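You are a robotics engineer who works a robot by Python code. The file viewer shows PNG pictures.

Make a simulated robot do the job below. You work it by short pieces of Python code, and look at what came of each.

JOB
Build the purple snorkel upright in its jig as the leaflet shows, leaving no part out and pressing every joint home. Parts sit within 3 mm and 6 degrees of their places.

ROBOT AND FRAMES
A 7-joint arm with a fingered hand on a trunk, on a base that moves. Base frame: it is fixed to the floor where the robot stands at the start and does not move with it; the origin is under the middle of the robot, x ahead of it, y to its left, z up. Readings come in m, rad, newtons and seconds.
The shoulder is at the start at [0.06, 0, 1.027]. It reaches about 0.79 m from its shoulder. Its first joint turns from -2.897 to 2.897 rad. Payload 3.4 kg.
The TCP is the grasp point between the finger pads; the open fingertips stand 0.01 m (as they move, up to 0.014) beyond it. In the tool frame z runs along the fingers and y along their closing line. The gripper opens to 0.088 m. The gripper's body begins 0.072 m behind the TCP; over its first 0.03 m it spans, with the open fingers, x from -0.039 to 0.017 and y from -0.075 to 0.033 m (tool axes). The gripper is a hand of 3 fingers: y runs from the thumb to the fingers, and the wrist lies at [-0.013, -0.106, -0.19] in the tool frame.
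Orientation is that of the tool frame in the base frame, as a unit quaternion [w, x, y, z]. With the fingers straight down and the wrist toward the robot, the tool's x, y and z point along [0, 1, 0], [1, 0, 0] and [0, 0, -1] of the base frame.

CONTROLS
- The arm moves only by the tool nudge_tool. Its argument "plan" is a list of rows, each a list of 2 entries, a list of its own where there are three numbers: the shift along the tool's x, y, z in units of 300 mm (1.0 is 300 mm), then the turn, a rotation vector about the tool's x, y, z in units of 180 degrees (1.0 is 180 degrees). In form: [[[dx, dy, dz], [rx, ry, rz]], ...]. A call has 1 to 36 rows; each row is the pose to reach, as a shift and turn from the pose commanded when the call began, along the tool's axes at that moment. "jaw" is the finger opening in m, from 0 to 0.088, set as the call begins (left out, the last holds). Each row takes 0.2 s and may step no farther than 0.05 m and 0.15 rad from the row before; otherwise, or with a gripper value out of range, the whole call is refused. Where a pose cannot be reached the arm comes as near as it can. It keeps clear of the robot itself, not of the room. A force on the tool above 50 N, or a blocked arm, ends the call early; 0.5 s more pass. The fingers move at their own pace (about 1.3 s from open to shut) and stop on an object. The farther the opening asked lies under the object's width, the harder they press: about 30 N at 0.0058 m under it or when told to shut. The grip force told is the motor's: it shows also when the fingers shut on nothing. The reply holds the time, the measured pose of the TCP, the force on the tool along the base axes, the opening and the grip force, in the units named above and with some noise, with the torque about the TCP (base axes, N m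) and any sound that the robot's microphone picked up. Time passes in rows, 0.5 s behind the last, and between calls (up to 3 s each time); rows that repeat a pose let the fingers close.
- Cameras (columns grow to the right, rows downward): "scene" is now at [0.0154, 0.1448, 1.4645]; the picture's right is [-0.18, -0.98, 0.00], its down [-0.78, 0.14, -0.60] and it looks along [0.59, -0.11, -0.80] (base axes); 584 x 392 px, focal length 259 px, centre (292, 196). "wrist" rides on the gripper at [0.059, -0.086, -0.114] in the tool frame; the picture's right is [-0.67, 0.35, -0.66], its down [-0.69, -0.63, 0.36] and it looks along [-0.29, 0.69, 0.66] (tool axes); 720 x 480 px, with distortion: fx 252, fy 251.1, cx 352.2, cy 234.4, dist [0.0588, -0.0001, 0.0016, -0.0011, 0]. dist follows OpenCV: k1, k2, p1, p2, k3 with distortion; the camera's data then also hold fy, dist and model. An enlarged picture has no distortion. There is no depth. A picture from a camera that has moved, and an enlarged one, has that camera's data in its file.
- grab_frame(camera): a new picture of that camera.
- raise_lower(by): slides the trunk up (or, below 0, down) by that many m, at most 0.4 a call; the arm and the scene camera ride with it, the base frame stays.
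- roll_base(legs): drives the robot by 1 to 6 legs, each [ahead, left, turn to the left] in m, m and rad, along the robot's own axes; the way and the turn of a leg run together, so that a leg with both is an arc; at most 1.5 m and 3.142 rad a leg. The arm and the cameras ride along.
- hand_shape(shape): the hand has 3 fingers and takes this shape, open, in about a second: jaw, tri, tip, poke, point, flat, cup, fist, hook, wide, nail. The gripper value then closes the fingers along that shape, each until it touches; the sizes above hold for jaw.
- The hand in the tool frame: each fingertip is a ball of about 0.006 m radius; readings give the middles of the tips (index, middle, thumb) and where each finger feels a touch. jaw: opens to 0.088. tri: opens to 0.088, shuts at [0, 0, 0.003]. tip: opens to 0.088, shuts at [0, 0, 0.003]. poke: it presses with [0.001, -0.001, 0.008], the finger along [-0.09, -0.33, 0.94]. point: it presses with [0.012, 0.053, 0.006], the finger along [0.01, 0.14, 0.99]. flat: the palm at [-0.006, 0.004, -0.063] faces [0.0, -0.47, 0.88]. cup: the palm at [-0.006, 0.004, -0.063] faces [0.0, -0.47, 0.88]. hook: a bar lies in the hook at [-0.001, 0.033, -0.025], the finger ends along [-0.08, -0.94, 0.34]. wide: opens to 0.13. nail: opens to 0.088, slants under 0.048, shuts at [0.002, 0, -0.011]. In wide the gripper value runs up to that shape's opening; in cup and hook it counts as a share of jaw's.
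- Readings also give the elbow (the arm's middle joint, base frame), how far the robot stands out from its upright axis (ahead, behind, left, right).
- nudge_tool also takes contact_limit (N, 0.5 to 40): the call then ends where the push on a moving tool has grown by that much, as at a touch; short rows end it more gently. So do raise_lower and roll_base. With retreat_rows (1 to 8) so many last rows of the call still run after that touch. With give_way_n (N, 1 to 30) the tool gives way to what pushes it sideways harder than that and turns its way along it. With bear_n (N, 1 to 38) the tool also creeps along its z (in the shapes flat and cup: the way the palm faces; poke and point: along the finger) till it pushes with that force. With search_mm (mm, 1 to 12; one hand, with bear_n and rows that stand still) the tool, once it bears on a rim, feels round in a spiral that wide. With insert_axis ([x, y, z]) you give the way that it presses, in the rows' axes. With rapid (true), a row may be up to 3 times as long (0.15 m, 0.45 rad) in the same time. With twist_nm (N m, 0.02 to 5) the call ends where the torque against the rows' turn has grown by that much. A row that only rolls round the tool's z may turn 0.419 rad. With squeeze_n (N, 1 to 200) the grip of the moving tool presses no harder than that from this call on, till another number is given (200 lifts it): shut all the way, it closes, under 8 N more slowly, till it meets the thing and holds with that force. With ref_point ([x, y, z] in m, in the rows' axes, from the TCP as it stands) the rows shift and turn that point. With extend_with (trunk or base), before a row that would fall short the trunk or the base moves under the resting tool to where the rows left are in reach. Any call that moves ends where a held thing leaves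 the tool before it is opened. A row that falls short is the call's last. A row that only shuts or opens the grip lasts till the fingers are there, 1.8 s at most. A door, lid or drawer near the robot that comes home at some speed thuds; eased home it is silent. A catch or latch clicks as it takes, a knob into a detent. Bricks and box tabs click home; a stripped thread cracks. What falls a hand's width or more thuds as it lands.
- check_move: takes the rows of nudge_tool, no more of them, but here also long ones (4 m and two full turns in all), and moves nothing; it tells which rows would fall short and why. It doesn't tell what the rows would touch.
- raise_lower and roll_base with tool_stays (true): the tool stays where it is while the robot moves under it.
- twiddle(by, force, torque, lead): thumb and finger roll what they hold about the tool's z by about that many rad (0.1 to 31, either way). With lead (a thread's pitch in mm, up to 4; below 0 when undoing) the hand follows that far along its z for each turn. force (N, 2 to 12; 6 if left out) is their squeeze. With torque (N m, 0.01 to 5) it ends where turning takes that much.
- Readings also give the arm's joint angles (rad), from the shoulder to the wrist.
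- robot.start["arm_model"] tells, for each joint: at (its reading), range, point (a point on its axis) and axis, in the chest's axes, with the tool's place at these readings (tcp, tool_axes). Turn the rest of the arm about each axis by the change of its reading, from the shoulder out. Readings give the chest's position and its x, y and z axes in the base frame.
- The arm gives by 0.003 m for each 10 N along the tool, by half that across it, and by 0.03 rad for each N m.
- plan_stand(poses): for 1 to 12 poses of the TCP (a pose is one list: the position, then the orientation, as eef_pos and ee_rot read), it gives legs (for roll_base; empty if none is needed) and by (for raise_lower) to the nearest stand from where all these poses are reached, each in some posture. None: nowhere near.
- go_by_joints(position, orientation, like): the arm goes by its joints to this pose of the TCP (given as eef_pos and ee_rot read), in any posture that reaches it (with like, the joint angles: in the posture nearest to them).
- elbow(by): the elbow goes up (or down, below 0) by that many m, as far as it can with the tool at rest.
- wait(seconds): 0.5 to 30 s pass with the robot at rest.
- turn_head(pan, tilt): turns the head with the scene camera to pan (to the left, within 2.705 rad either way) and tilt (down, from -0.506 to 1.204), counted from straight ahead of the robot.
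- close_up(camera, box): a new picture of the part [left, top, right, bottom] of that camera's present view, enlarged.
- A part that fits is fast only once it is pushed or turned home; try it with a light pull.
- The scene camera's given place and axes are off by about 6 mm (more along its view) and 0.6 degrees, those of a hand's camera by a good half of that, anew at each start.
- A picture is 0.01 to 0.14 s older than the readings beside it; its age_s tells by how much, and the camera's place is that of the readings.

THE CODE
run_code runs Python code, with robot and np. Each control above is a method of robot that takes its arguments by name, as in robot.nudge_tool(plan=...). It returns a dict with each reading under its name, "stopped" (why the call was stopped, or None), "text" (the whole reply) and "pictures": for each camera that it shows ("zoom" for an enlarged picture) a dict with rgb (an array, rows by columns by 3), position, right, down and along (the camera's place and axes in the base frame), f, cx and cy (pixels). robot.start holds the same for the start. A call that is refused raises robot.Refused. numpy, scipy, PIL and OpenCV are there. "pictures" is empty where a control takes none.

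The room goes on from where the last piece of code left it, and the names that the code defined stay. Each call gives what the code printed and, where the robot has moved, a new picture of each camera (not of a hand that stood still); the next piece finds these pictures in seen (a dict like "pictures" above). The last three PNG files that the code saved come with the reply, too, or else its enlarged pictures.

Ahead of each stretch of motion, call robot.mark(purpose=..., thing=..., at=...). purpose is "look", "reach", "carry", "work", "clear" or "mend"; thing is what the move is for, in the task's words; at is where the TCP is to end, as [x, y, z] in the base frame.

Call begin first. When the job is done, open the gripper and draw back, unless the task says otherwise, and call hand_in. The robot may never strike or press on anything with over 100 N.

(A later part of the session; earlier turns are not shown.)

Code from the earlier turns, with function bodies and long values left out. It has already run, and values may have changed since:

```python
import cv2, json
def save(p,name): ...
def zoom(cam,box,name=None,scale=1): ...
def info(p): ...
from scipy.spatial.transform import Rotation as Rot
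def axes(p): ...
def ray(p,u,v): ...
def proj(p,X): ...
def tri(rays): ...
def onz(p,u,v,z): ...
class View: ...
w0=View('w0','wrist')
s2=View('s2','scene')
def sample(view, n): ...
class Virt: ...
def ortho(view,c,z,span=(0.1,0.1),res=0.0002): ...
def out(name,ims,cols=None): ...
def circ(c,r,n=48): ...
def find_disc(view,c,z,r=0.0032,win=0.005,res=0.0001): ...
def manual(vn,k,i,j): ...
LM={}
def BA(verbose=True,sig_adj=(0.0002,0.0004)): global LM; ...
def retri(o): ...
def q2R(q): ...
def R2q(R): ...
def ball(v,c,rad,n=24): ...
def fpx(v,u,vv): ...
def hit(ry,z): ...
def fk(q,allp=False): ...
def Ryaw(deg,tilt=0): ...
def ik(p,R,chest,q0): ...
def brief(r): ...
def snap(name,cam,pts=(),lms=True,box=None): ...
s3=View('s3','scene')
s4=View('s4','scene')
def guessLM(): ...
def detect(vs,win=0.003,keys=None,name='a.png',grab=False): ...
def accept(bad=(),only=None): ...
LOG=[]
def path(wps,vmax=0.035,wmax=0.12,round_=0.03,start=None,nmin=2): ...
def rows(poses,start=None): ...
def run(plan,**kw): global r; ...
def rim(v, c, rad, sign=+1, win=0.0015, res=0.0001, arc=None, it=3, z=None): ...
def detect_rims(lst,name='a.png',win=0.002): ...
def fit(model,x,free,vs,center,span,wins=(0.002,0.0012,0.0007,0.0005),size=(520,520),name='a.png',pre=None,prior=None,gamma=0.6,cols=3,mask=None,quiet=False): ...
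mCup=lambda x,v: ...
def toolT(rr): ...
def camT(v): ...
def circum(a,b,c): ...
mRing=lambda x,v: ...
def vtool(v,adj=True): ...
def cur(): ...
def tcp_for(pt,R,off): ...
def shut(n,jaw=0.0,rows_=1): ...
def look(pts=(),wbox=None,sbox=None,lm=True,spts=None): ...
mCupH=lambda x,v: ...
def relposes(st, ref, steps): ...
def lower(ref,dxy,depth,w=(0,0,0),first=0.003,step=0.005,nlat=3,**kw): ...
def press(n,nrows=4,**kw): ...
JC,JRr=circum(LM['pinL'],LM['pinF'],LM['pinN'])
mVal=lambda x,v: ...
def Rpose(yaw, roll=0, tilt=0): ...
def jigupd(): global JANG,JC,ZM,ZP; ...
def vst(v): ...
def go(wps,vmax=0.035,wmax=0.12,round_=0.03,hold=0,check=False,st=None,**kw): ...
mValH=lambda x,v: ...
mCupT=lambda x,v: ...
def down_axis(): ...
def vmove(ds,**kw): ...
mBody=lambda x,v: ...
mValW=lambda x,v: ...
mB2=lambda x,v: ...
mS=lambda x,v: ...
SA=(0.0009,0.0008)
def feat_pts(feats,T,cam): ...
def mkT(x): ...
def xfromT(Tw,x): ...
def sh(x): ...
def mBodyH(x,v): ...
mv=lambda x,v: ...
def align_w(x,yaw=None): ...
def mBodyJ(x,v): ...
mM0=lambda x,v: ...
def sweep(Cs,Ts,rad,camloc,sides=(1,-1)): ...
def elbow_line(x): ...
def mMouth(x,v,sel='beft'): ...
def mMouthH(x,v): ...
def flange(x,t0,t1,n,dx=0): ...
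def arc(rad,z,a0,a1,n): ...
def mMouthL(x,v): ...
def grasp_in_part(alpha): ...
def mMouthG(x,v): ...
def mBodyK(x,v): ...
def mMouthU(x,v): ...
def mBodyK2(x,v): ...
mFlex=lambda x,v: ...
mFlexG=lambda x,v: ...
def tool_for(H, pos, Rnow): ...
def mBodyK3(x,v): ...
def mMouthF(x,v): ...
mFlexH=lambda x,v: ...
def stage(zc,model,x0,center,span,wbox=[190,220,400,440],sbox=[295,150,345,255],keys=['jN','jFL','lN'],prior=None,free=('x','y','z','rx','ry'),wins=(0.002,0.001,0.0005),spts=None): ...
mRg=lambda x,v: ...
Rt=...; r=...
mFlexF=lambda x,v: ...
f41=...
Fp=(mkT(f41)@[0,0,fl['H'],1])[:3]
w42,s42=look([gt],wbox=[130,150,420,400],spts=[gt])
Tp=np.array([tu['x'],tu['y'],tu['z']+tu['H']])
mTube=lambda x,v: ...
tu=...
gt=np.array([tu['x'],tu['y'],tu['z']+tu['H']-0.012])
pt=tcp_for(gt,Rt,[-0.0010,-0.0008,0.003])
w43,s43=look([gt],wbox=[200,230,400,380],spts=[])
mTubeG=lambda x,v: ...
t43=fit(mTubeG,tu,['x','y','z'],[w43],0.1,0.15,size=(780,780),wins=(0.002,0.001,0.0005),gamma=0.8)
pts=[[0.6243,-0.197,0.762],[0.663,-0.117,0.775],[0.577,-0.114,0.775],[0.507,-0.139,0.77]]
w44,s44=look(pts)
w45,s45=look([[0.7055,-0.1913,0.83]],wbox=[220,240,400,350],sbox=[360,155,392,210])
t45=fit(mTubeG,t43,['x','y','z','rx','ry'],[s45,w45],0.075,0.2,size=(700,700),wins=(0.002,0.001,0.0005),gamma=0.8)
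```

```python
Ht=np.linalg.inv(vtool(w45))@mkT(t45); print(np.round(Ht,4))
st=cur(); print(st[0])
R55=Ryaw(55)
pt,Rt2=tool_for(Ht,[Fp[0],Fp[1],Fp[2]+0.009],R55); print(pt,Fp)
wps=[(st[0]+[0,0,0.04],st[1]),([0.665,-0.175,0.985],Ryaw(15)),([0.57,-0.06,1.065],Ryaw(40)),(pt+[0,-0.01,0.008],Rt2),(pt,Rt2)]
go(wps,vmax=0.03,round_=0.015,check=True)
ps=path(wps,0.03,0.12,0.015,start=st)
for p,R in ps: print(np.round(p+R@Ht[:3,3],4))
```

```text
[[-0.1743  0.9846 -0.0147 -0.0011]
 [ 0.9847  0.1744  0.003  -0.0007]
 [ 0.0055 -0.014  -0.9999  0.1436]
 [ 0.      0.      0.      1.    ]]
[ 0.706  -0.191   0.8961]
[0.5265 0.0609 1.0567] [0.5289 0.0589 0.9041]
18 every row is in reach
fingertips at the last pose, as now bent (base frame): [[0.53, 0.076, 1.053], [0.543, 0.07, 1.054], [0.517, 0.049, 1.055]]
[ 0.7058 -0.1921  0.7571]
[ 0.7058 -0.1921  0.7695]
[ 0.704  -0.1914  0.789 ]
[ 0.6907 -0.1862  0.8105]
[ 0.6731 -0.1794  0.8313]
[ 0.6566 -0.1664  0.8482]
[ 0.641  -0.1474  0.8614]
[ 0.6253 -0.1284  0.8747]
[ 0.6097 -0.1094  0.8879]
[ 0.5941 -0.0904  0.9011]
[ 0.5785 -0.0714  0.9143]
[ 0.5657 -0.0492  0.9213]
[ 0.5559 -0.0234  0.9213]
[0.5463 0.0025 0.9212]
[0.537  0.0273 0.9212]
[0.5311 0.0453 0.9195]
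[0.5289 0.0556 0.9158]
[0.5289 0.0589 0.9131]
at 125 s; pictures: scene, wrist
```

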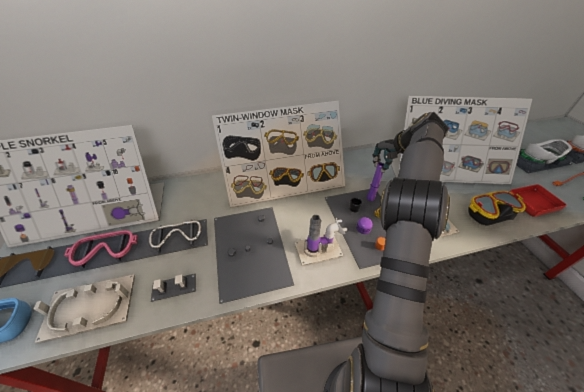

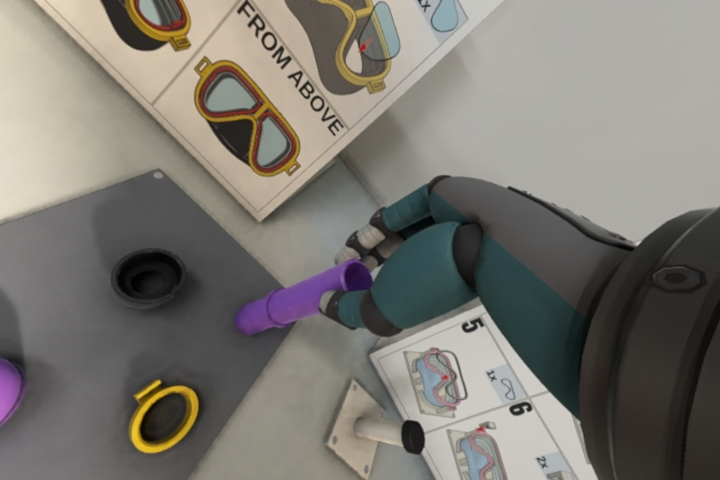

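```python
def carry(lifts,wps,vmax=0.028,wmax=0.11,round_=0.015,check=False,st=None,**kw):
    # slow straight lift flowing into a rounded path
    st=st or cur(); ps=[(st[0]+np.array([0,0,d]),st[1]) for d in lifts]
    p2=path(wps,vmax,wmax,round_,start=st)
    k=next(i for i,(p,R) in enumerate(p2) if p[2]>ps[-1][0][2]+0.004)
    ps+=p2[k:]; pl=rows(ps,st)
    if check:
        print(len(pl),robot.check_move(plan=pl)['text']); return ps
    run(pl,**kw); p,R=cur(); print('   now',p,'err mm',np.round((p-ps[-1][0])*1000,1),'mrad',np.round(Rot.from_matrix(R@ps[-1][1].T).as_rotvec()*1000,1),'tips',r['fingertips'])
robot.mark(purpose='carry',thing='purple tube',at=np.round(pt,4).tolist())
carry([0.002,0.006,0.012,0.021],wps,vmax=0.028,st=st)
```

```text
t=129.9 | stopped=None | eef_pos=[0.5255, 0.0622, 1.0559] | ee_rot=[0.008, 0.302, 0.953, 0.0] | ft_force=[-1.0, 0.3, 0.3] | moment=[-0.02, 0.02, -0.03] | gripper_width=0.0168 | grasp_force=11.4 | joint angles=[0.072, -0.087, -0.169, 1.679, 0.602, 1.319, -1.288]
   extra {'touch': [[0.0036, 0.0098, 0.0043], [-0.008, 0.0115, 0.0038], [-0.0013, -0.0119, 0.0013]], "joints allow a turn about the tool's z of": [2.793, -1.047]}
   now [0.5273 0.0635 1.0561] err mm [ 0.8  2.6 -0.6] mrad [ 3.5  3.4 -2.2] tips [[0.0043, 0.0121, 0.0042], [-0.0088, 0.0158, 0.0027], [0.0003, -0.0161, 0.0027]]
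at 130 s; pictures: scene, wrist
```

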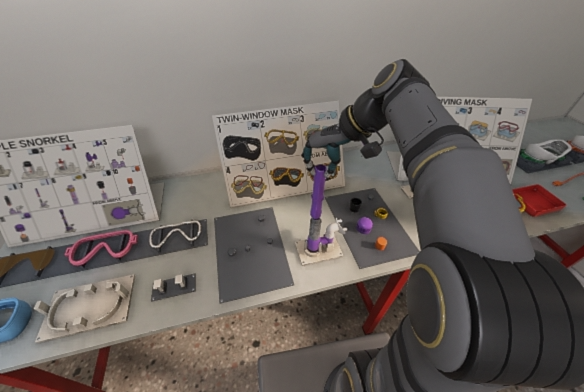

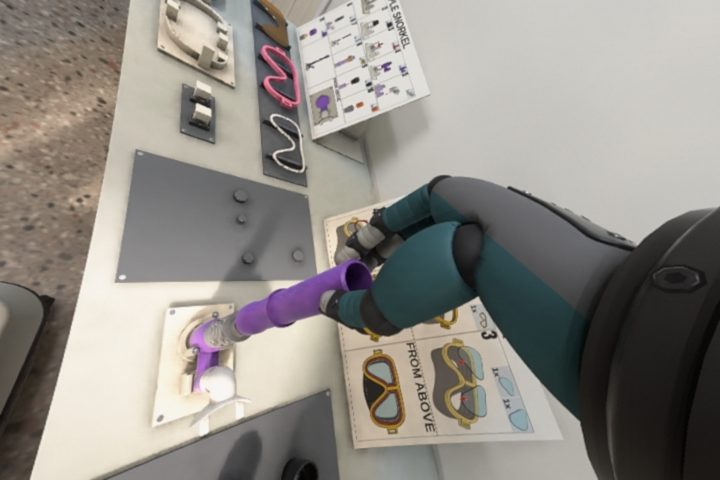

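```python
w46,s46,t46=stage(0.92,mTubeG,lambda w: xfromT(vtool(w)@Ht,t45),0.06,0.22,wbox=[150,250,390,440],sbox=[295,160,345,268],keys=['jN','jFL','lN','lF','rFL'])
s46.cover([340,190,395,258])
print(Fp, (mkT(t46)@[0,0,0.1505,1])[:3])
```

```text
views w46 s46
used [0, 1, 2, 3, 5, 6, 7, 8, 9, 10, 11, 13, 14, 15]
JC [0.5286 0.0594] ZP 0.758 ZM 0.7541 ang -85.15
adj [-0.6  0.   0.5] [ 0.  -0.1  0.1  0.   0.   0. ]
{'x': (528.36, 0.06), 'y': (61.32, 0.05), 'z': (915.3, 0.06), 'rx': (3.11, 0.46), 'ry': (-3.0, 0.53)} med 0.061 n 242
{'x': 528.4, 'y': 61.3, 'z': 915.3, 'rx': 3.1, 'ry': -3.0} yaw 44.87
[0.5289 0.0589 0.9041] [0.5279 0.0609 1.0658]
at 130 s; pictures: b.png, a.png
```

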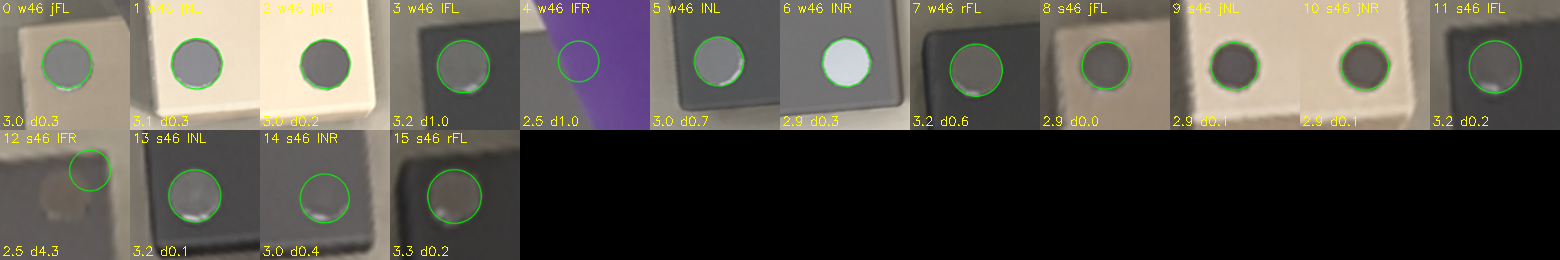

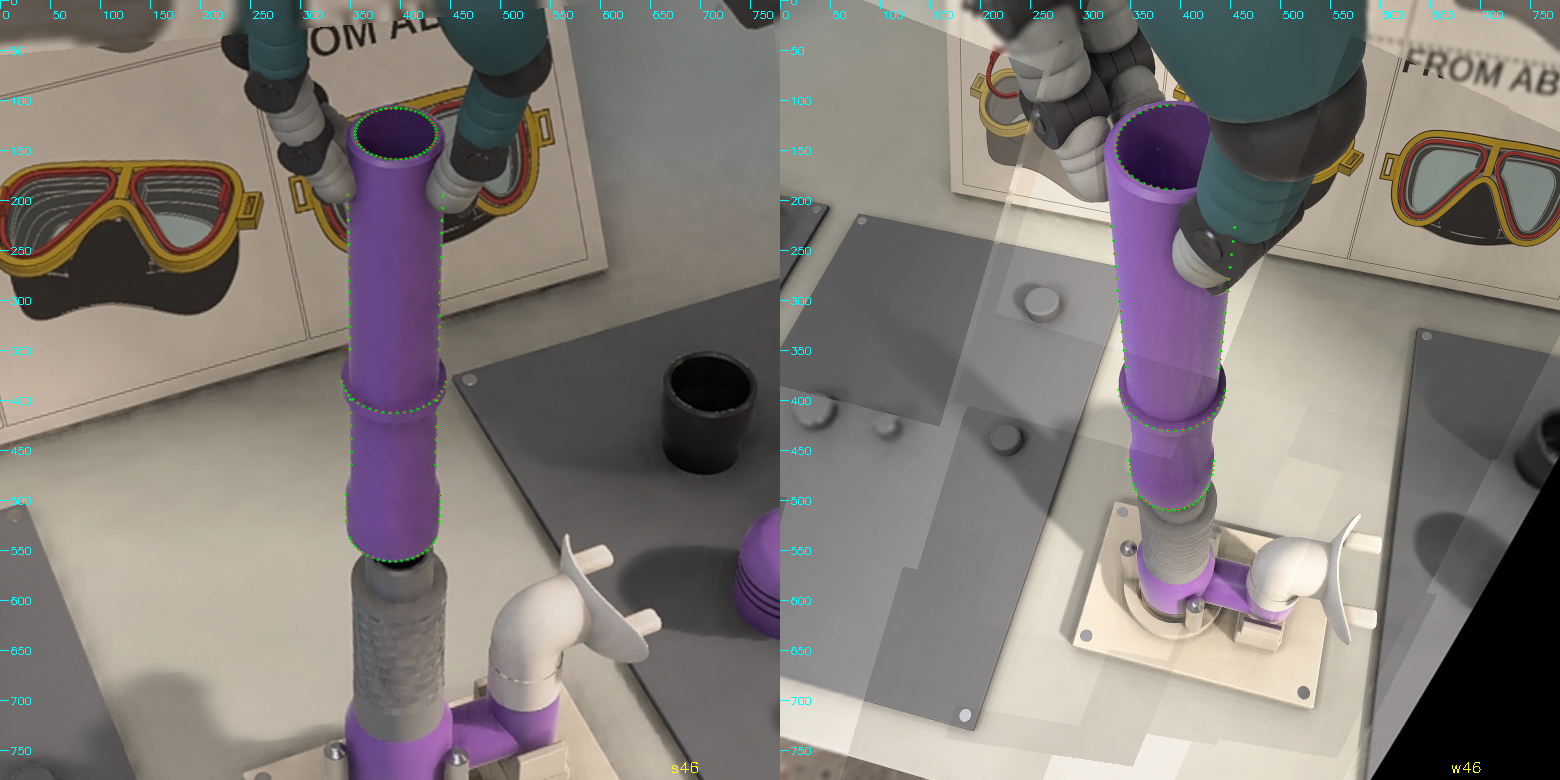

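```python
ref=np.array([t46['x'],t46['y'],t46['z']]); tgt=np.array([0.5288,0.0591])
robot.mark(purpose='carry',thing='purple tube',at=[0.527,0.061,1.031])
lower(ref,tgt-ref[:2],0.0245,w=align_w(t46),first=0.006,step=0.004,nlat=4,contact_limit=3)
print(r['text'])
```

```text
t=132.2 | stopped=stopped in row 9: the force on the tool changed by as much as was asked; the commanded pose now lies on the row's line, as far along as the tool got | eef_pos=[0.528, 0.0601, 1.0425] | ee_rot=[0.005, 0.302, 0.953, -0.003] | ft_force=[0.1, 0.1, -0.3] | moment=[0.01, 0.01, 0.02] | gripper_width=0.0169 | grasp_force=10.6 | joint angles=[0.072, -0.077, -0.171, 1.717, 0.604, 1.285, -1.316]
   extra {'touch': [[0.0029, 0.0089, 0.0028], [-0.0075, 0.0109, 0.003], [-0.0005, -0.0129, 0.0016]], "joints allow a turn about the tool's z of": [2.793, -1.222], 'stopped in row 9': "the force on the tool changed by as much as was asked; the commanded pose now lies on the row's line, as far along as the tool got"}
   moved mm [  0.1  -1.8 -15.6] planned [  0.9  -1.8 -24.5]
    ["stopped in row 9: the force on the tool changed by as much as was asked; the commanded pose now lies on the row's line, as far along as the tool got"]
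t: 132.2
eef_pos: [0.528, 0.0601, 1.0425]
ee_rot: [0.005, 0.302, 0.953, -0.003]
ft_force: [0.1, 0.1, -0.3]
moment: [0.01, 0.01, 0.02]
gripper_width: 0.0169
grasp_force: 10.6
shape: jaw
fingertips: [[0.0057, 0.0121, 0.0028], [-0.0088, 0.0158, 0.0027], [0.0003, -0.0161, 0.0027]]
touch: [[0.0029, 0.0089, 0.0028], [-0.0075, 0.0109, 0.003], [-0.0005, -0.0129, 0.0016]]
joint angles: [0.072, -0.077, -0.171, 1.717, 0.604, 1.285, -1.316]
elbow: [0.1699, 0.0446, 1.2213]
joints allow a turn about the tool's z of: [2.793, -1.222]
trunk travel left (down, up): [-0.43, 0.16]
robot x, y, heading: [0.1004, 0.0483, 0.002]
stands out: [0.469, 0.258, 0.279, 0.278]
chest position: [0.1007, 0.0496, 0.958]
chest axes: [[1.0, 0.0, 0.0005], [0.0, 1.0, -0.0004], [-0.0005, 0.0004, 1.0]]
head pan, tilt: [-0.15, 0.799]
stopped in row 9: the force on the tool changed by as much as was asked; the commanded pose now lies on the row's line, as far along as the tool got
at 132 s; pictures: scene, wrist
```

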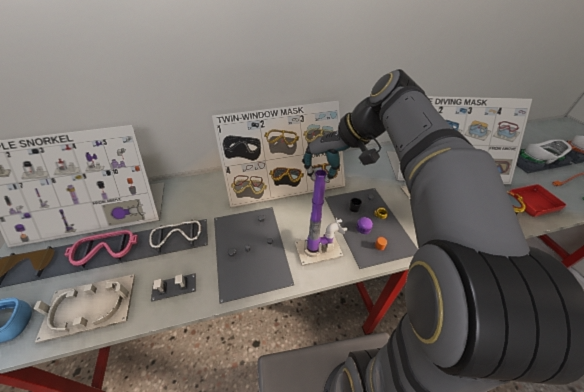

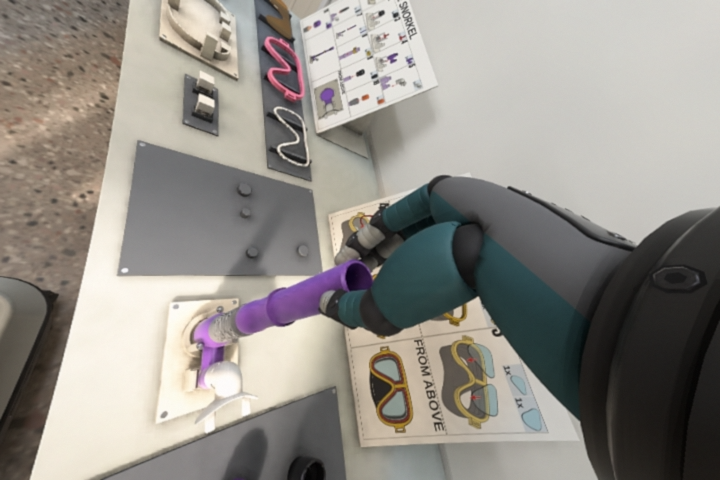

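```python
Ht2=np.linalg.inv(vtool(w46))@mkT(t46)
w47,s47,t47=stage(0.91,mTubeG,lambda w: xfromT(vtool(w)@Ht2,t46),0.06,0.22,wbox=[150,250,390,440],sbox=[295,160,345,268],keys=['jN','jFL','lN','lFL','rFL'])
print((mkT(t47)@[0,0,0.1505,1])[:3])
ims=[]
for v in (s46,s47,w46,w47):
    ims.append(Virt(v,[JC[0],JC[1],0.9],0.07,(520,520)).show(gamma=0.7))
out('c.png',ims,4)
```

```text
views w47 s47
used [0, 1, 2, 3, 4, 5, 6, 7, 8, 9, 10, 11, 12, 13]
JC [0.5285 0.0593] ZP 0.758 ZM 0.7541 ang -85.15
adj [ 1.1 -0.4  0.1] [ 0.1 -0.1  0.1  0.  -0.  -0. ]
{'x': (529.16, 0.06), 'y': (59.3, 0.06), 'z': (899.3, 0.07), 'rx': (6.79, 0.48), 'ry': (4.08, 0.55)} med 0.066 n 244
{'x': 529.2, 'y': 59.3, 'z': 899.3, 'rx': 6.8, 'ry': 4.1} yaw 44.85
[0.5298 0.0583 1.0498]
at 132 s; pictures: b.png, a.png
```

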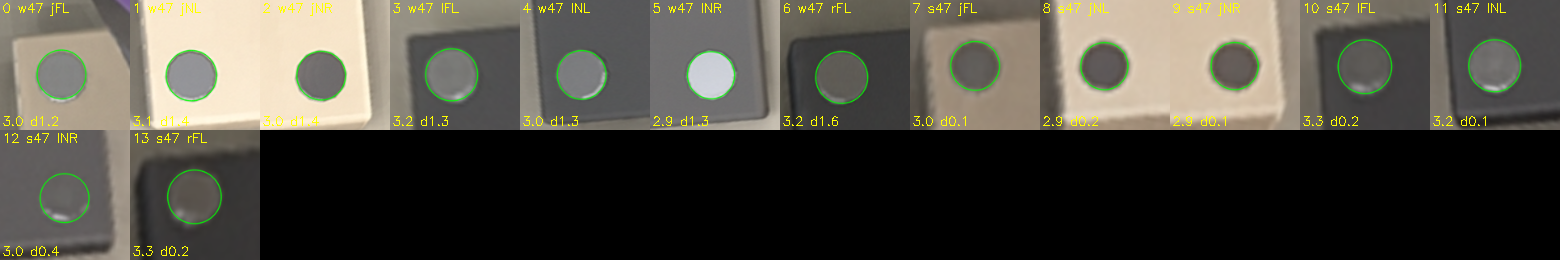

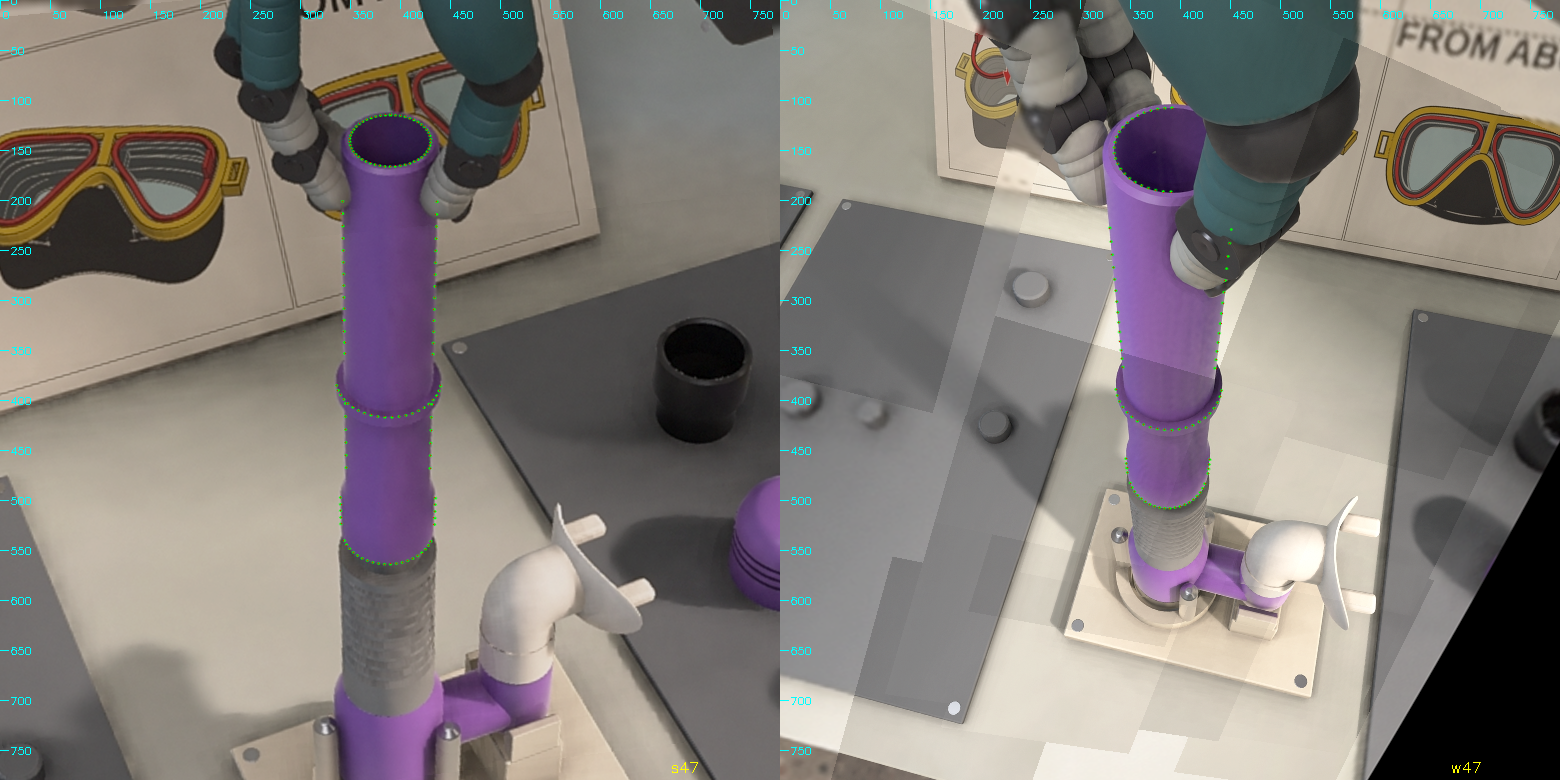

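```python
ref=np.array([t47['x'],t47['y'],t47['z']]); tgt=np.array([0.5287,0.0592])
robot.mark(purpose='work',thing='purple tube onto the flex tube',at=[0.527,0.060,1.032])
lower(ref,tgt-ref[:2],0.0095,w=align_w(t47),first=0.003,step=0.003,nlat=2,contact_limit=5)
```

```text
t=133.6 | stopped=stopped in row 4: the force on the tool changed by as much as was asked; the commanded pose now lies on the row's line, as far along as the tool got | eef_pos=[0.5264, 0.0619, 1.0408] | ee_rot=[0.01, 0.301, 0.954, -0.007] | ft_force=[-0.3, 0.2, 0.3] | moment=[0.01, 0.01, 0.02] | gripper_width=0.0168 | grasp_force=11.2 | joint angles=[0.068, -0.091, -0.166, 1.73, 0.593, 1.272, -1.316]
   extra {'touch': [[0.003, 0.009, 0.0025], [-0.0087, 0.0101, 0.0031], [0.0008, -0.0137, 0.0033]], "joints allow a turn about the tool's z of": [2.793, -1.222], 'stopped in row 4': "the force on the tool changed by as much as was asked; the commanded pose now lies on the row's line, as far along as the tool got"}
   moved mm [ 0.   0.7 -0.7] planned [-1.   0.9 -9.5]
    ["stopped in row 4: the force on the tool changed by as much as was asked; the commanded pose now lies on the row's line, as far along as the tool got"]
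at 134 s; pictures: scene, wrist
```

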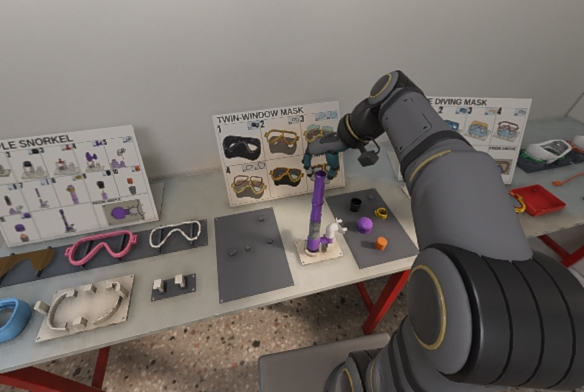

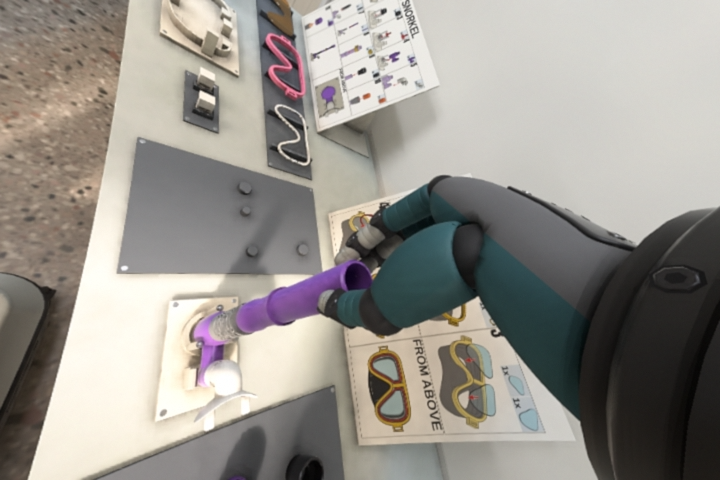

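```python
Ht2=np.linalg.inv(vtool(w47))@mkT(t47)
w48,s48,t48=stage(0.91,mTubeG,lambda w: xfromT(vtool(w)@Ht2,t47),0.06,0.22,wbox=[150,250,390,440],sbox=[295,160,345,268],keys=['jN','jFL','lN','lFL','rFL'])
print((mkT(t48)@[0,0,0.1505,1])[:3])
ims=[]
for v in (s46,s47,s48,w46,w47,w48):
    ims.append(Virt(v,[JC[0],JC[1],0.895],0.06,(500,500)).show(gamma=0.7))
out('b.png',ims,3)
for L in LOG[-32:]:
    print(L['t'],L['eef_pos'],L['ft_force'],L['grasp_force'],[l for l in L['text'].split('\n') if 'heard' in l or 'stopped' in l][:1])
```

```text
views w48 s48
used [0, 1, 2, 3, 4, 5, 6, 7, 8, 9, 10, 11, 12, 13]
JC [0.5285 0.0594] ZP 0.758 ZM 0.7541 ang -85.15
adj [-0.2  0.   0.1] [ 0.  -0.1  0.1  0.1  0.   0. ]
{'x': (529.62, 0.06), 'y': (59.91, 0.05), 'z': (898.79, 0.06), 'rx': (5.23, 0.45), 'ry': (-10.53, 0.47)} med 0.062 n 242
{'x': 529.6, 'y': 59.9, 'z': 898.8, 'rx': 5.2, 'ry': -10.5} yaw 44.93
[0.528  0.0591 1.0493]
58.1 [0.5571, 0.293, 0.8208] [-0.9, -0.3, 0.5] 0.1 []
59.7 [0.5572, 0.2931, 0.8207] [0.2, 1.4, -1.1] 14.2 []
63.7 [0.5259, 0.0603, 0.8892] [-0.2, -0.3, -0.7] 18.2 []
67.0 [0.5248, 0.0627, 0.836] [1.0, -0.3, 3.4] 18.0 []
68.4 [0.5257, 0.0643, 0.833] [-2.4, 1.9, 20.1] 18.1 ['heard: snap']
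69.2 [0.5268, 0.0628, 0.8338] [-1.3, 0.6, 8.1] 18.1 []
72.6 [0.5785, 0.1796, 0.8153] [-0.2, 0.2, 0.2] 0.1 []
74.9 [0.5782, 0.1822, 0.7742] [0.2, 0.0, -0.9] 0.1 []
76.8 [0.5777, 0.1826, 0.7746] [-3.1, 1.8, 1.9] 15.4 []
78.1 [0.5761, 0.1816, 0.7973] [1.3, -0.8, -0.7] 4.8 ['stopped in row 5: the held thing left the tool; the commanded pose is now the measured one']
81.0 [0.5766, 0.1492, 0.8083] [0.4, -0.8, -0.4] 0.0 []
82.6 [0.5784, 0.1547, 0.784] [0.2, 0.6, 0.4] 0.0 []
84.2 [0.5783, 0.1546, 0.7843] [0.0, 0.1, 1.9] 4.8 []
86.0 [0.5776, 0.1542, 0.7794] [-0.1, -0.6, -0.5] 0.1 []
87.5 [0.5765, 0.1557, 0.7783] [-0.5, 0.8, 0.0] 9.8 []
91.7 [0.5341, 0.0107, 0.8586] [0.1, 0.6, -0.9] 10.3 []
94.1 [0.5325, 0.0121, 0.8468] [-0.2, 0.2, 0.5] 10.6 ["stopped in row 9: the force on the tool changed by as much as was asked; the commanded pose now lies on the row's line, as far along as the tool got"]
95.8 [0.5325, 0.013, 0.8397] [1.3, -1.1, 16.8] 15.9 []
97.5 [0.5332, 0.0144, 0.8339] [0.7, 0.1, 25.6] 24.0 ['heard: snap']
98.8 [0.5337, 0.0129, 0.8341] [1.8, 1.7, 3.0] 10.6 []
103.3 [0.6722, 0.1957, 0.8581] [0.1, -1.1, 0.0] 0.1 []
105.2 [0.6712, 0.1966, 0.8313] [-0.7, -0.7, -0.1] 0.0 []
106.9 [0.671, 0.1966, 0.8299] [-0.5, 0.0, 0.5] 11.6 []
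111.1 [0.5277, 0.0595, 0.9203] [-0.4, 0.6, 0.1] 11.1 []
113.7 [0.5279, 0.0614, 0.9004] [-1.6, 0.0, 4.7] 11.0 ['heard: snap']
114.9 [0.5283, 0.0615, 0.904] [-0.3, 0.5, 0.4] 0.1 []
120.2 [0.7058, -0.1888, 0.9308] [-0.1, -0.2, 0.3] 0.0 []
122.9 [0.7055, -0.1909, 0.8969] [0.2, -0.6, 0.7] 0.1 []
124.6 [0.7055, -0.1909, 0.8966] [-0.7, 0.5, 0.9] 11.3 []
129.9 [0.5255, 0.0622, 1.0559] [-1.0, 0.3, 0.3] 11.4 []
132.2 [0.528, 0.0601, 1.0425] [0.1, 0.1, -0.3] 10.6 ["stopped in row 9: the force on the tool changed by as much as was asked; the commanded pose now lies on the row's line, as far along as the tool got"]
133.6 [0.5264, 0.0619, 1.0408] [-0.3, 0.2, 0.3] 11.2 ["stopped in row 4: the force on the tool changed by as much as was asked; the commanded pose now lies on the row's line, as far along as the tool got"]
at 134 s; pictures: a.png, b.png
```

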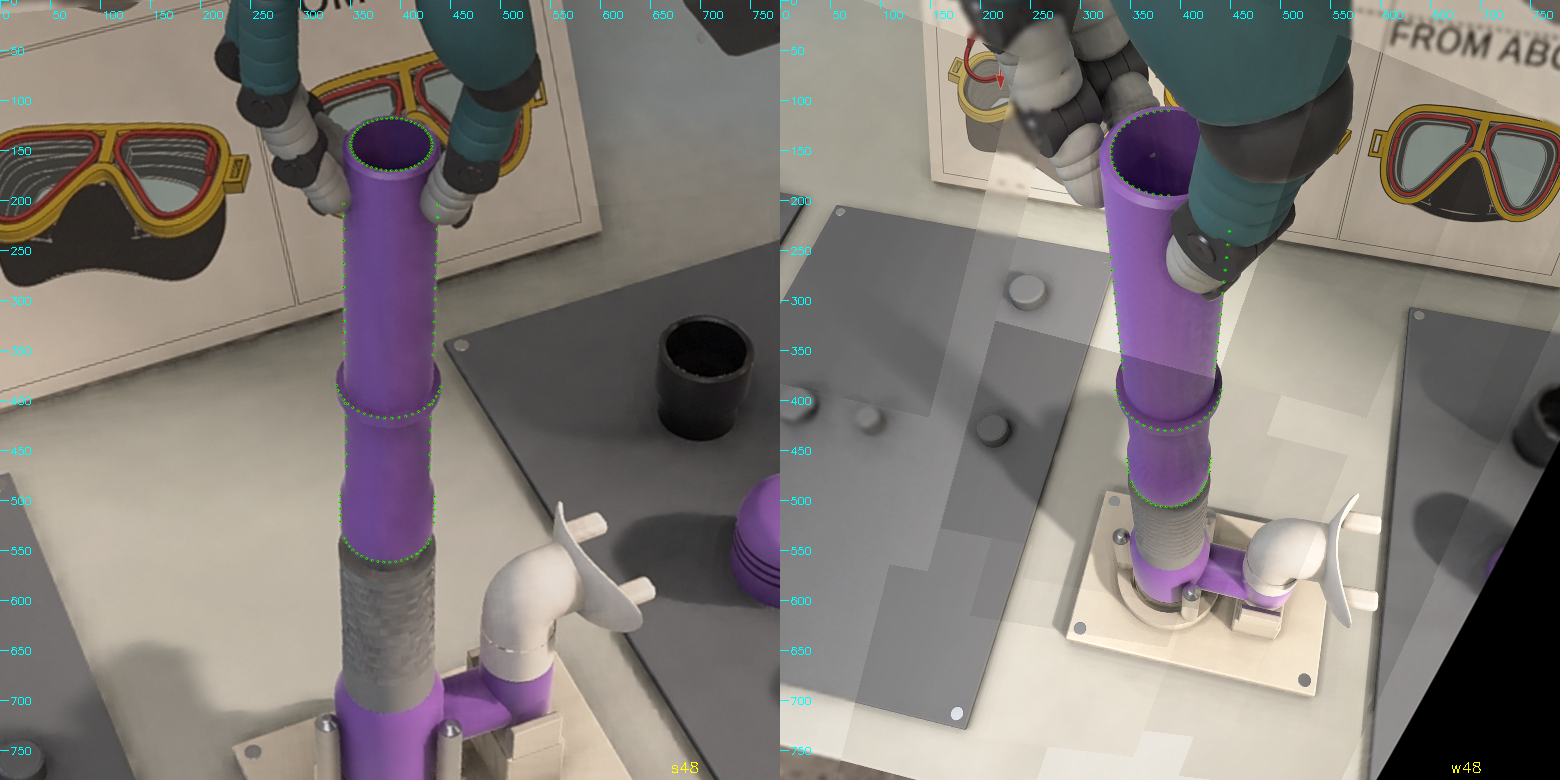

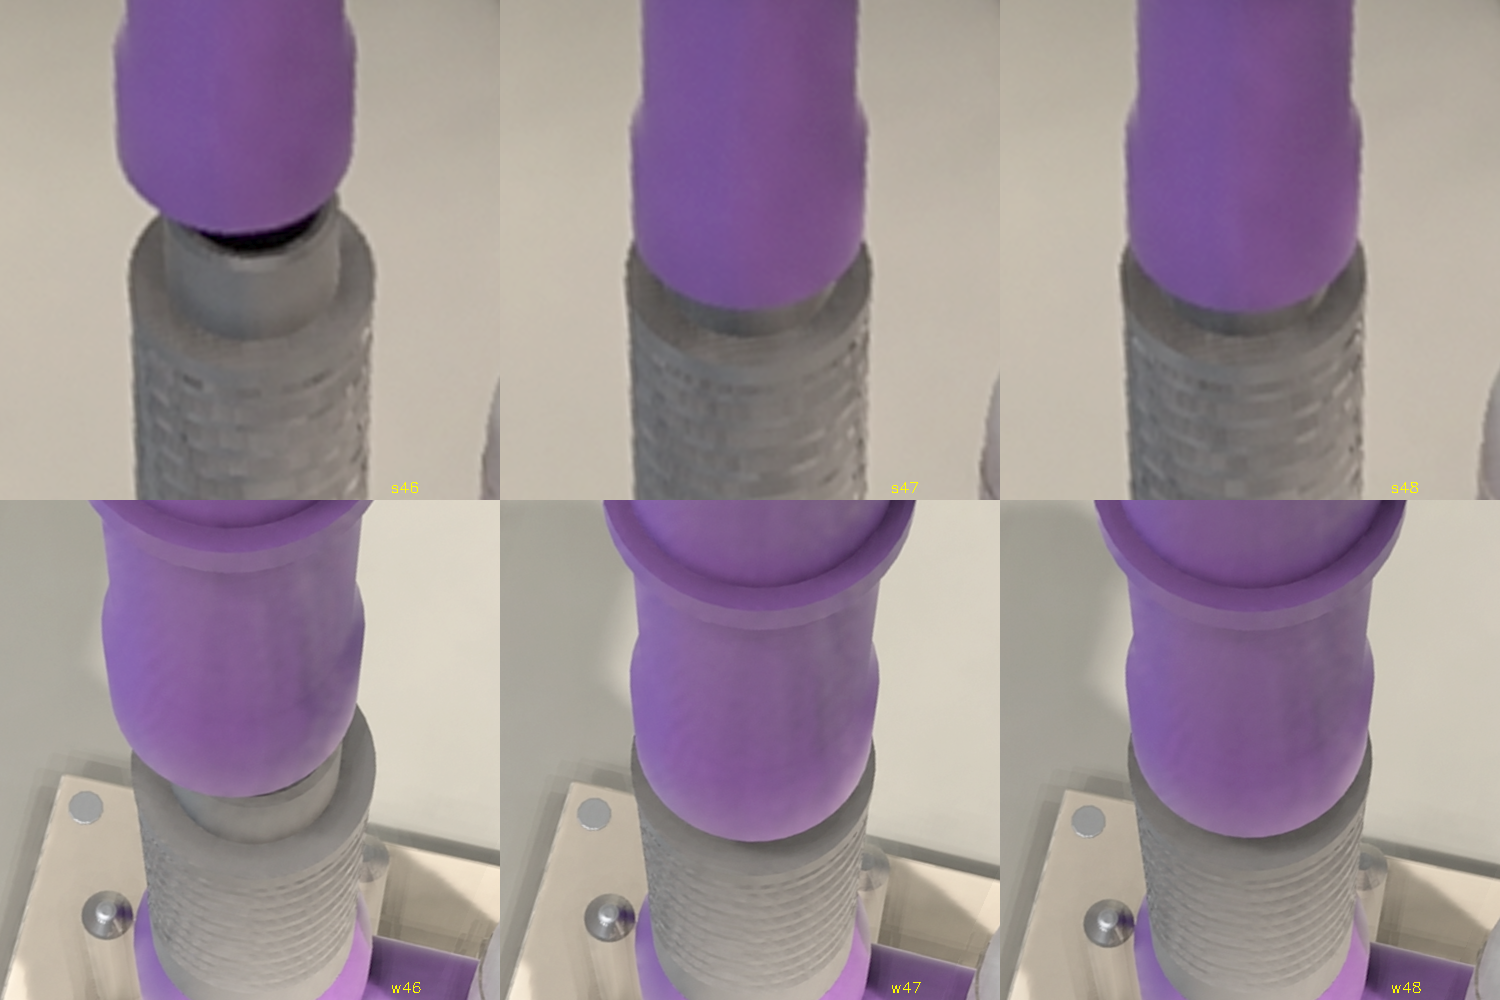

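```python
robot.mark(purpose='work',thing='purple tube onto the flex tube',at=[0.527,0.061,1.031])
press(16,nrows=6,insert_axis=down_axis(),squeeze_n=16); print(r['fingertips'])
```

```text
t=135.2 | stopped=None | eef_pos=[0.5259, 0.0621, 1.0343] | ee_rot=[0.012, 0.302, 0.953, -0.005] | ft_force=[0.4, -0.2, 13.1] | moment=[0.01, -0.04, -0.01] | gripper_width=0.017 | grasp_force=16.0 | joint angles=[0.068, -0.093, -0.168, 1.756, 0.602, 1.251, -1.33]
   extra {'mean force': [-0.06, 0.21, 8.73], 'touch': [[0.0023, 0.0089, 0.0029], [-0.0086, 0.0111, 0.0017], [-0.0011, -0.0131, 0.0025]], "joints allow a turn about the tool's z of": [2.967, -1.222]}
   moved mm [-2.2  1.2 -5.7]
    ['mean force: [-0.06, 0.21, 8.73]', 'touch: [[0.0023, 0.0089, 0.0029], [-0.0086, 0.0111, 0.0017], [-0.0011, -0.0131, 0.0025]]', "joints allow a turn about the tool's z of: [2.967, -1.222]"]
[[0.0043, 0.012, 0.0032], [-0.0091, 0.014, 0.002], [-0.0006, -0.0158, 0.0022]]
at 135 s; pictures: scene, wrist
```

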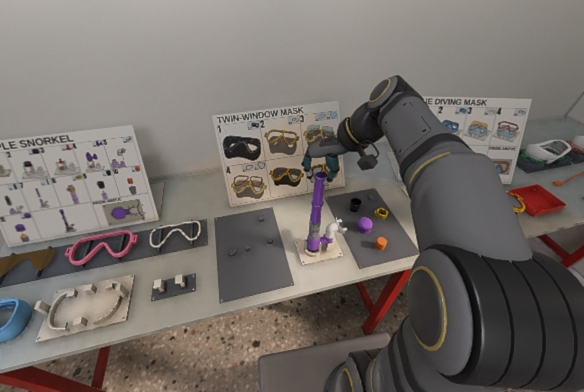

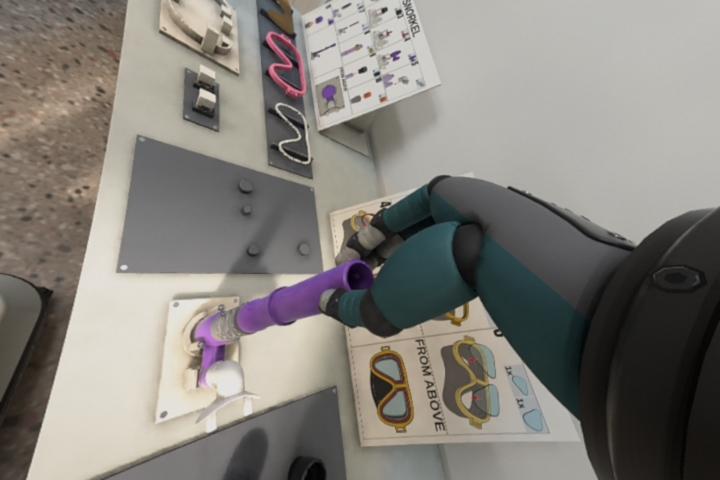

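```python
x0=dict(t48); x0['z']-=0.005
w49,s49,t49=stage(0.91,mTubeG,x0,0.06,0.22,wbox=[150,250,390,440],sbox=[295,160,345,268],keys=['jN','jFL','lN','lFL','rFL'],wins=(0.003,0.002,0.001,0.0005))
print((mkT(t49)@[0,0,0.1505,1])[:3])
ims=[]
for v in (s48,s49,w48,w49):
    ims.append(Virt(v,[JC[0],JC[1],0.895],0.06,(400,400)).show(gamma=0.7))
out('b.png',ims,4)
```

```text
views w49 s49
used [0, 1, 2, 3, 4, 5, 6, 7, 8, 9, 10, 11, 12, 13]
JC [0.5284 0.0593] ZP 0.758 ZM 0.7541 ang -85.16
adj [ 1.2 -1.  -0.2] [-0.1  0.   0.1  0.1  0.1  0. ]
{'x': (529.44, 0.06), 'y': (60.2, 0.06), 'z': (894.42, 0.06), 'rx': (6.58, 0.48), 'ry': (-13.81, 0.5)} med 0.064 n 243
{'x': 529.4, 'y': 60.2, 'z': 894.4, 'rx': 6.6, 'ry': -13.8} yaw 44.93
[0.5274 0.0592 1.0449]
at 135 s; pictures: a.png, b.png
```

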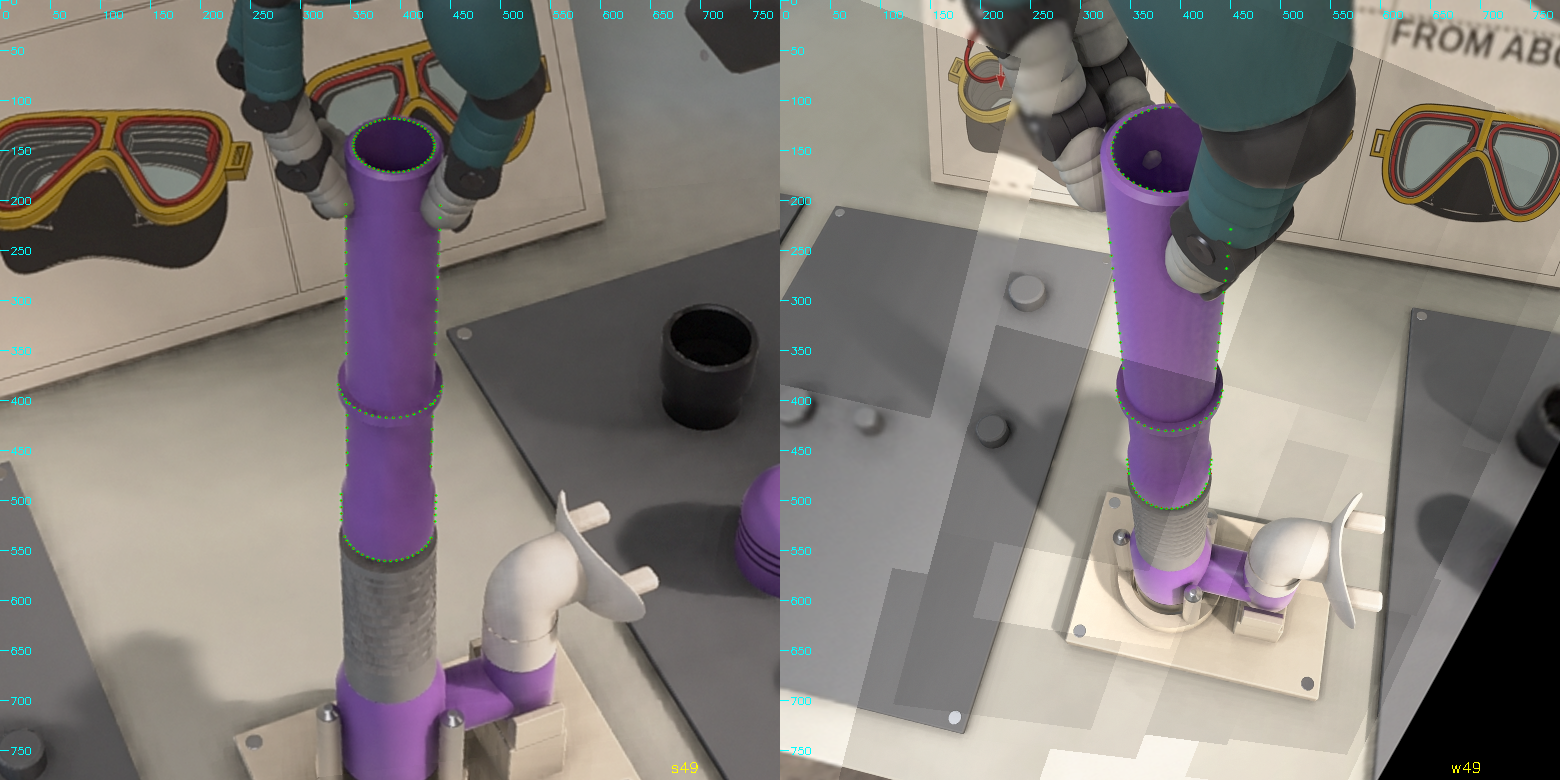

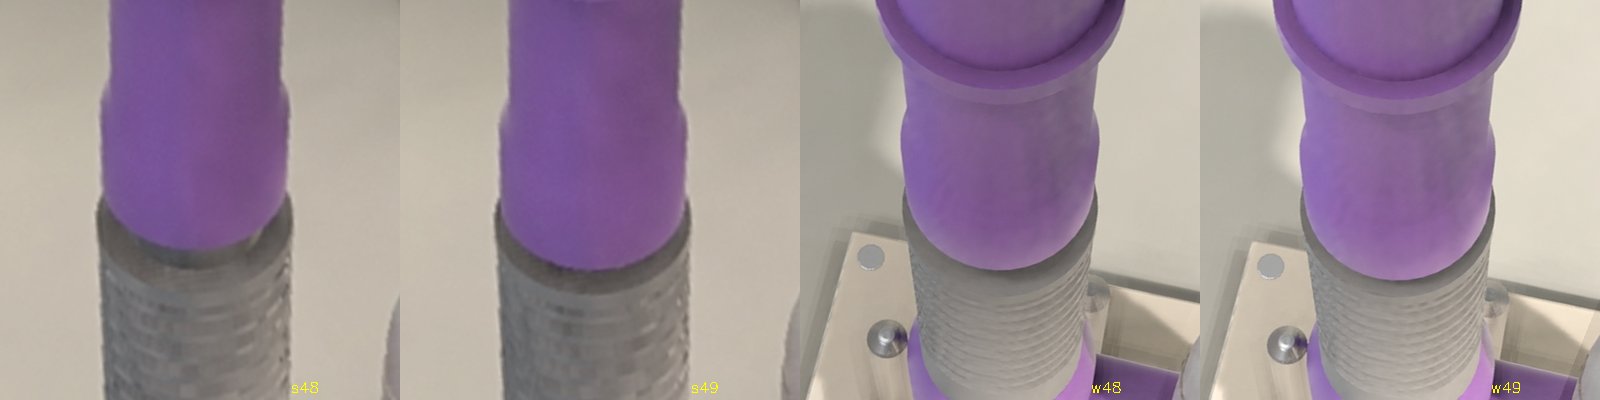

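```python
mFlexL=lambda x,v:[('circ',x['R'],0.0004,-60,60),('limb',x['Rt'],0.012,x['hl']-0.006,16),('circ',x['Rt'],x['hl'],-60,60)]
def azrel(x,v):
    p=v.pose()[0]; return np.degrees(np.arctan2(p[1]-x['y'],p[0]-x['x']))
for (s_,w_) in ((s46,w46),(s47,w47),(s48,w48),(s49,w49)):
    f_=fit(mFlexL,f41,['x','y','rx','ry'],[s_,w_],0.035,0.11,size=(700,700),wins=(0.0015,0.001,0.0005),gamma=0.8)
    print('   top',np.round((mkT(f_)@[0,0,0.0754,1])[:3]*1000,1))
f49=f_
```

```text
{'x': (528.72, 0.06), 'y': (59.01, 0.06), 'rx': (0.18, 1.38), 'ry': (0.06, 1.27)} med 0.098 n 124
   top [528.7  59.  899.2]
{'x': (528.93, 0.06), 'y': (59.08, 0.06), 'rx': (-1.48, 1.38), 'ry': (5.03, 1.29)} med 0.083 n 129
   top [529.3  59.2 899.2]
{'x': (529.28, 0.06), 'y': (59.4, 0.07), 'rx': (-5.49, 1.37), 'ry': (5.26, 1.18)} med 0.09 n 127
   top [529.7  59.8 899.2]
{'x': (529.12, 0.06), 'y': (59.58, 0.07), 'rx': (-8.3, 1.4), 'ry': (4.78, 1.1)} med 0.089 n 130
   top [529.5  60.2 899.2]
at 135 s; pictures: a.png
```

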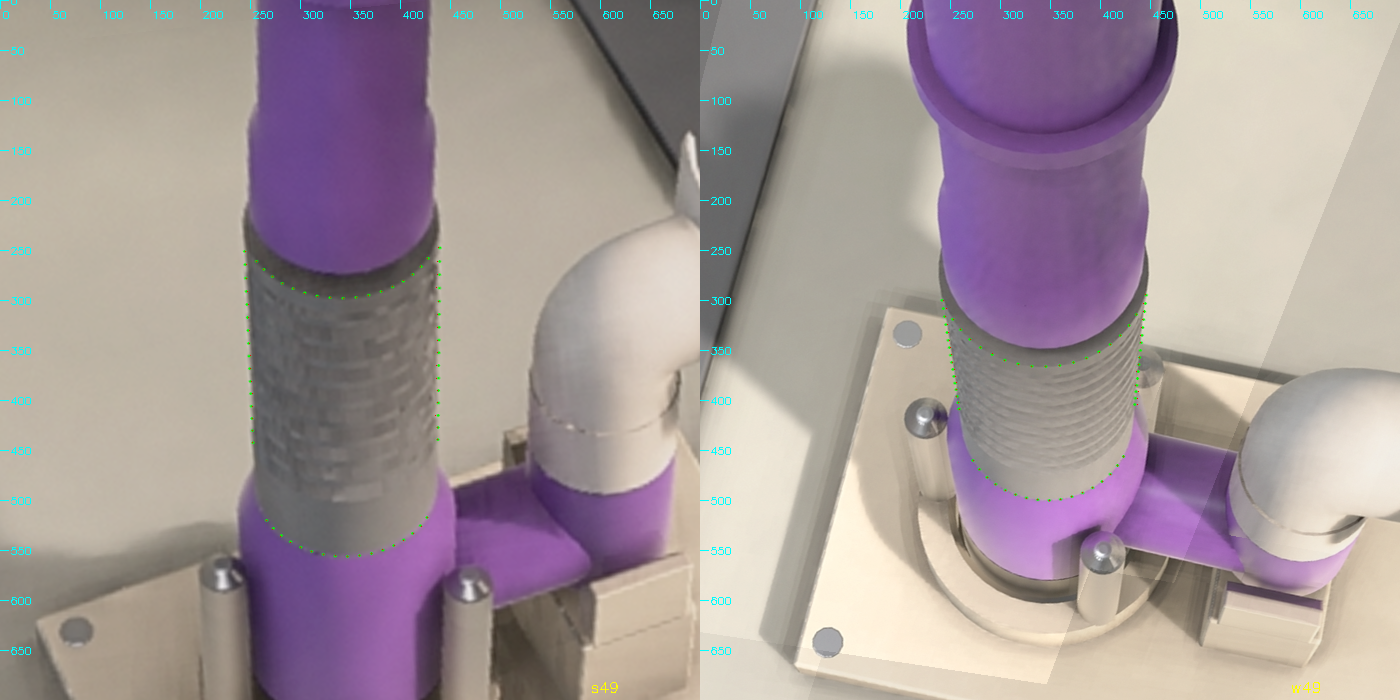

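```python
def bear_move(ref,d,w,n,nr=3,hold=1,**kw):
    st=cur(); S=[(np.array(d)*t,np.array(w)*t) for t in np.linspace(0,1,nr+1)[1:]]; S+=[S[-1]]*hold
    ps=relposes(st,ref,S); run(rows(ps,st),bear_n=n,insert_axis=(st[1].T@np.array([0,0,-1.])).tolist(),**kw)
    print('   ',[l for l in r['text'].split('\n') if any(s in l for s in('sound','click','stop','heard','search','thud'))],r['fingertips'])
def tubecheck(x0,z=0.91,flex=True):
    w,s,t=stage(z,mTubeG,x0,0.06,0.22,wbox=[150,250,390,440],sbox=[295,160,345,268],keys=['jN','jFL','lN','lFL','rFL'],wins=(0.003,0.002,0.001,0.0005))
    print('tube top',np.round((mkT(t)@[0,0,0.1505,1])[:3]*1000,1))
    f_=fit(mFlexL,f41,['x','y','rx','ry'],[s,w],0.035,0.11,size=(700,700),wins=(0.0015,0.001,0.0005),gamma=0.8,name='b.png')
    print('flex top',np.round((mkT(f_)@[0,0,0.0754,1])[:3]*1000,1),'kink mrad',round((t['rx']-f_['rx'])*1000,1),round((t['ry']-f_['ry'])*1000,1))
    return w,s,t,f_
top=(mkT(t49)@[0,0,0.1505,1])[:3]
bear_move(top,[0.0015,-0.0002,0],[-0.0075,0.015,0],12)
x0=dict(t49); x0.update(x=0.5289,y=0.0594,rx=0.001,ry=-0.002)
w50,s50,t50,f50=tubecheck(x0)
```

```text
t=136.2 | stopped=None | eef_pos=[0.5278, 0.0626, 1.0352] | ee_rot=[0.006, 0.301, 0.954, -0.009] | ft_force=[0.3, 0.6, 11.3] | moment=[0.01, -0.03, -0.03] | gripper_width=0.017 | grasp_force=15.8 | joint angles=[0.068, -0.08, -0.164, 1.738, 0.593, 1.264, -1.318]
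   extra {'touch': [[0.0027, 0.0093, 0.0025], [-0.0077, 0.0105, 0.0026], [-0.0009, -0.0126, 0.0021]], "joints allow a turn about the tool's z of": [2.793, -1.222]}
    [] [[0.0043, 0.012, 0.0032], [-0.0091, 0.014, 0.002], [-0.0006, -0.0158, 0.0022]]
views w50 s50
used [0, 1, 2, 3, 4, 5, 6, 7, 8, 9, 10, 11, 12, 13]
JC [0.5284 0.0593] ZP 0.758 ZM 0.7541 ang -85.17
adj [ 0.4 -0.5  0.3] [-0.1 -0.   0.1  0.1  0.1 -0. ]
{'x': (529.84, 0.06), 'y': (60.1, 0.06), 'z': (894.11, 0.07), 'rx': (7.08, 0.5), 'ry': (-7.16, 0.57)} med 0.07 n 242
{'x': 529.8, 'y': 60.1, 'z': 894.1, 'rx': 7.1, 'ry': -7.2} yaw 44.93
tube top [ 528.8   59.  1044.6]
{'x': (529.19, 0.06), 'y': (59.5, 0.07), 'rx': (-7.48, 1.42), 'ry': (7.97, 1.11)} med 0.079 n 131
flex top [529.8  60.1 899.2] kink mrad 14.6 -15.1
at 136 s; pictures: scene, wrist, a.png, b.png
```

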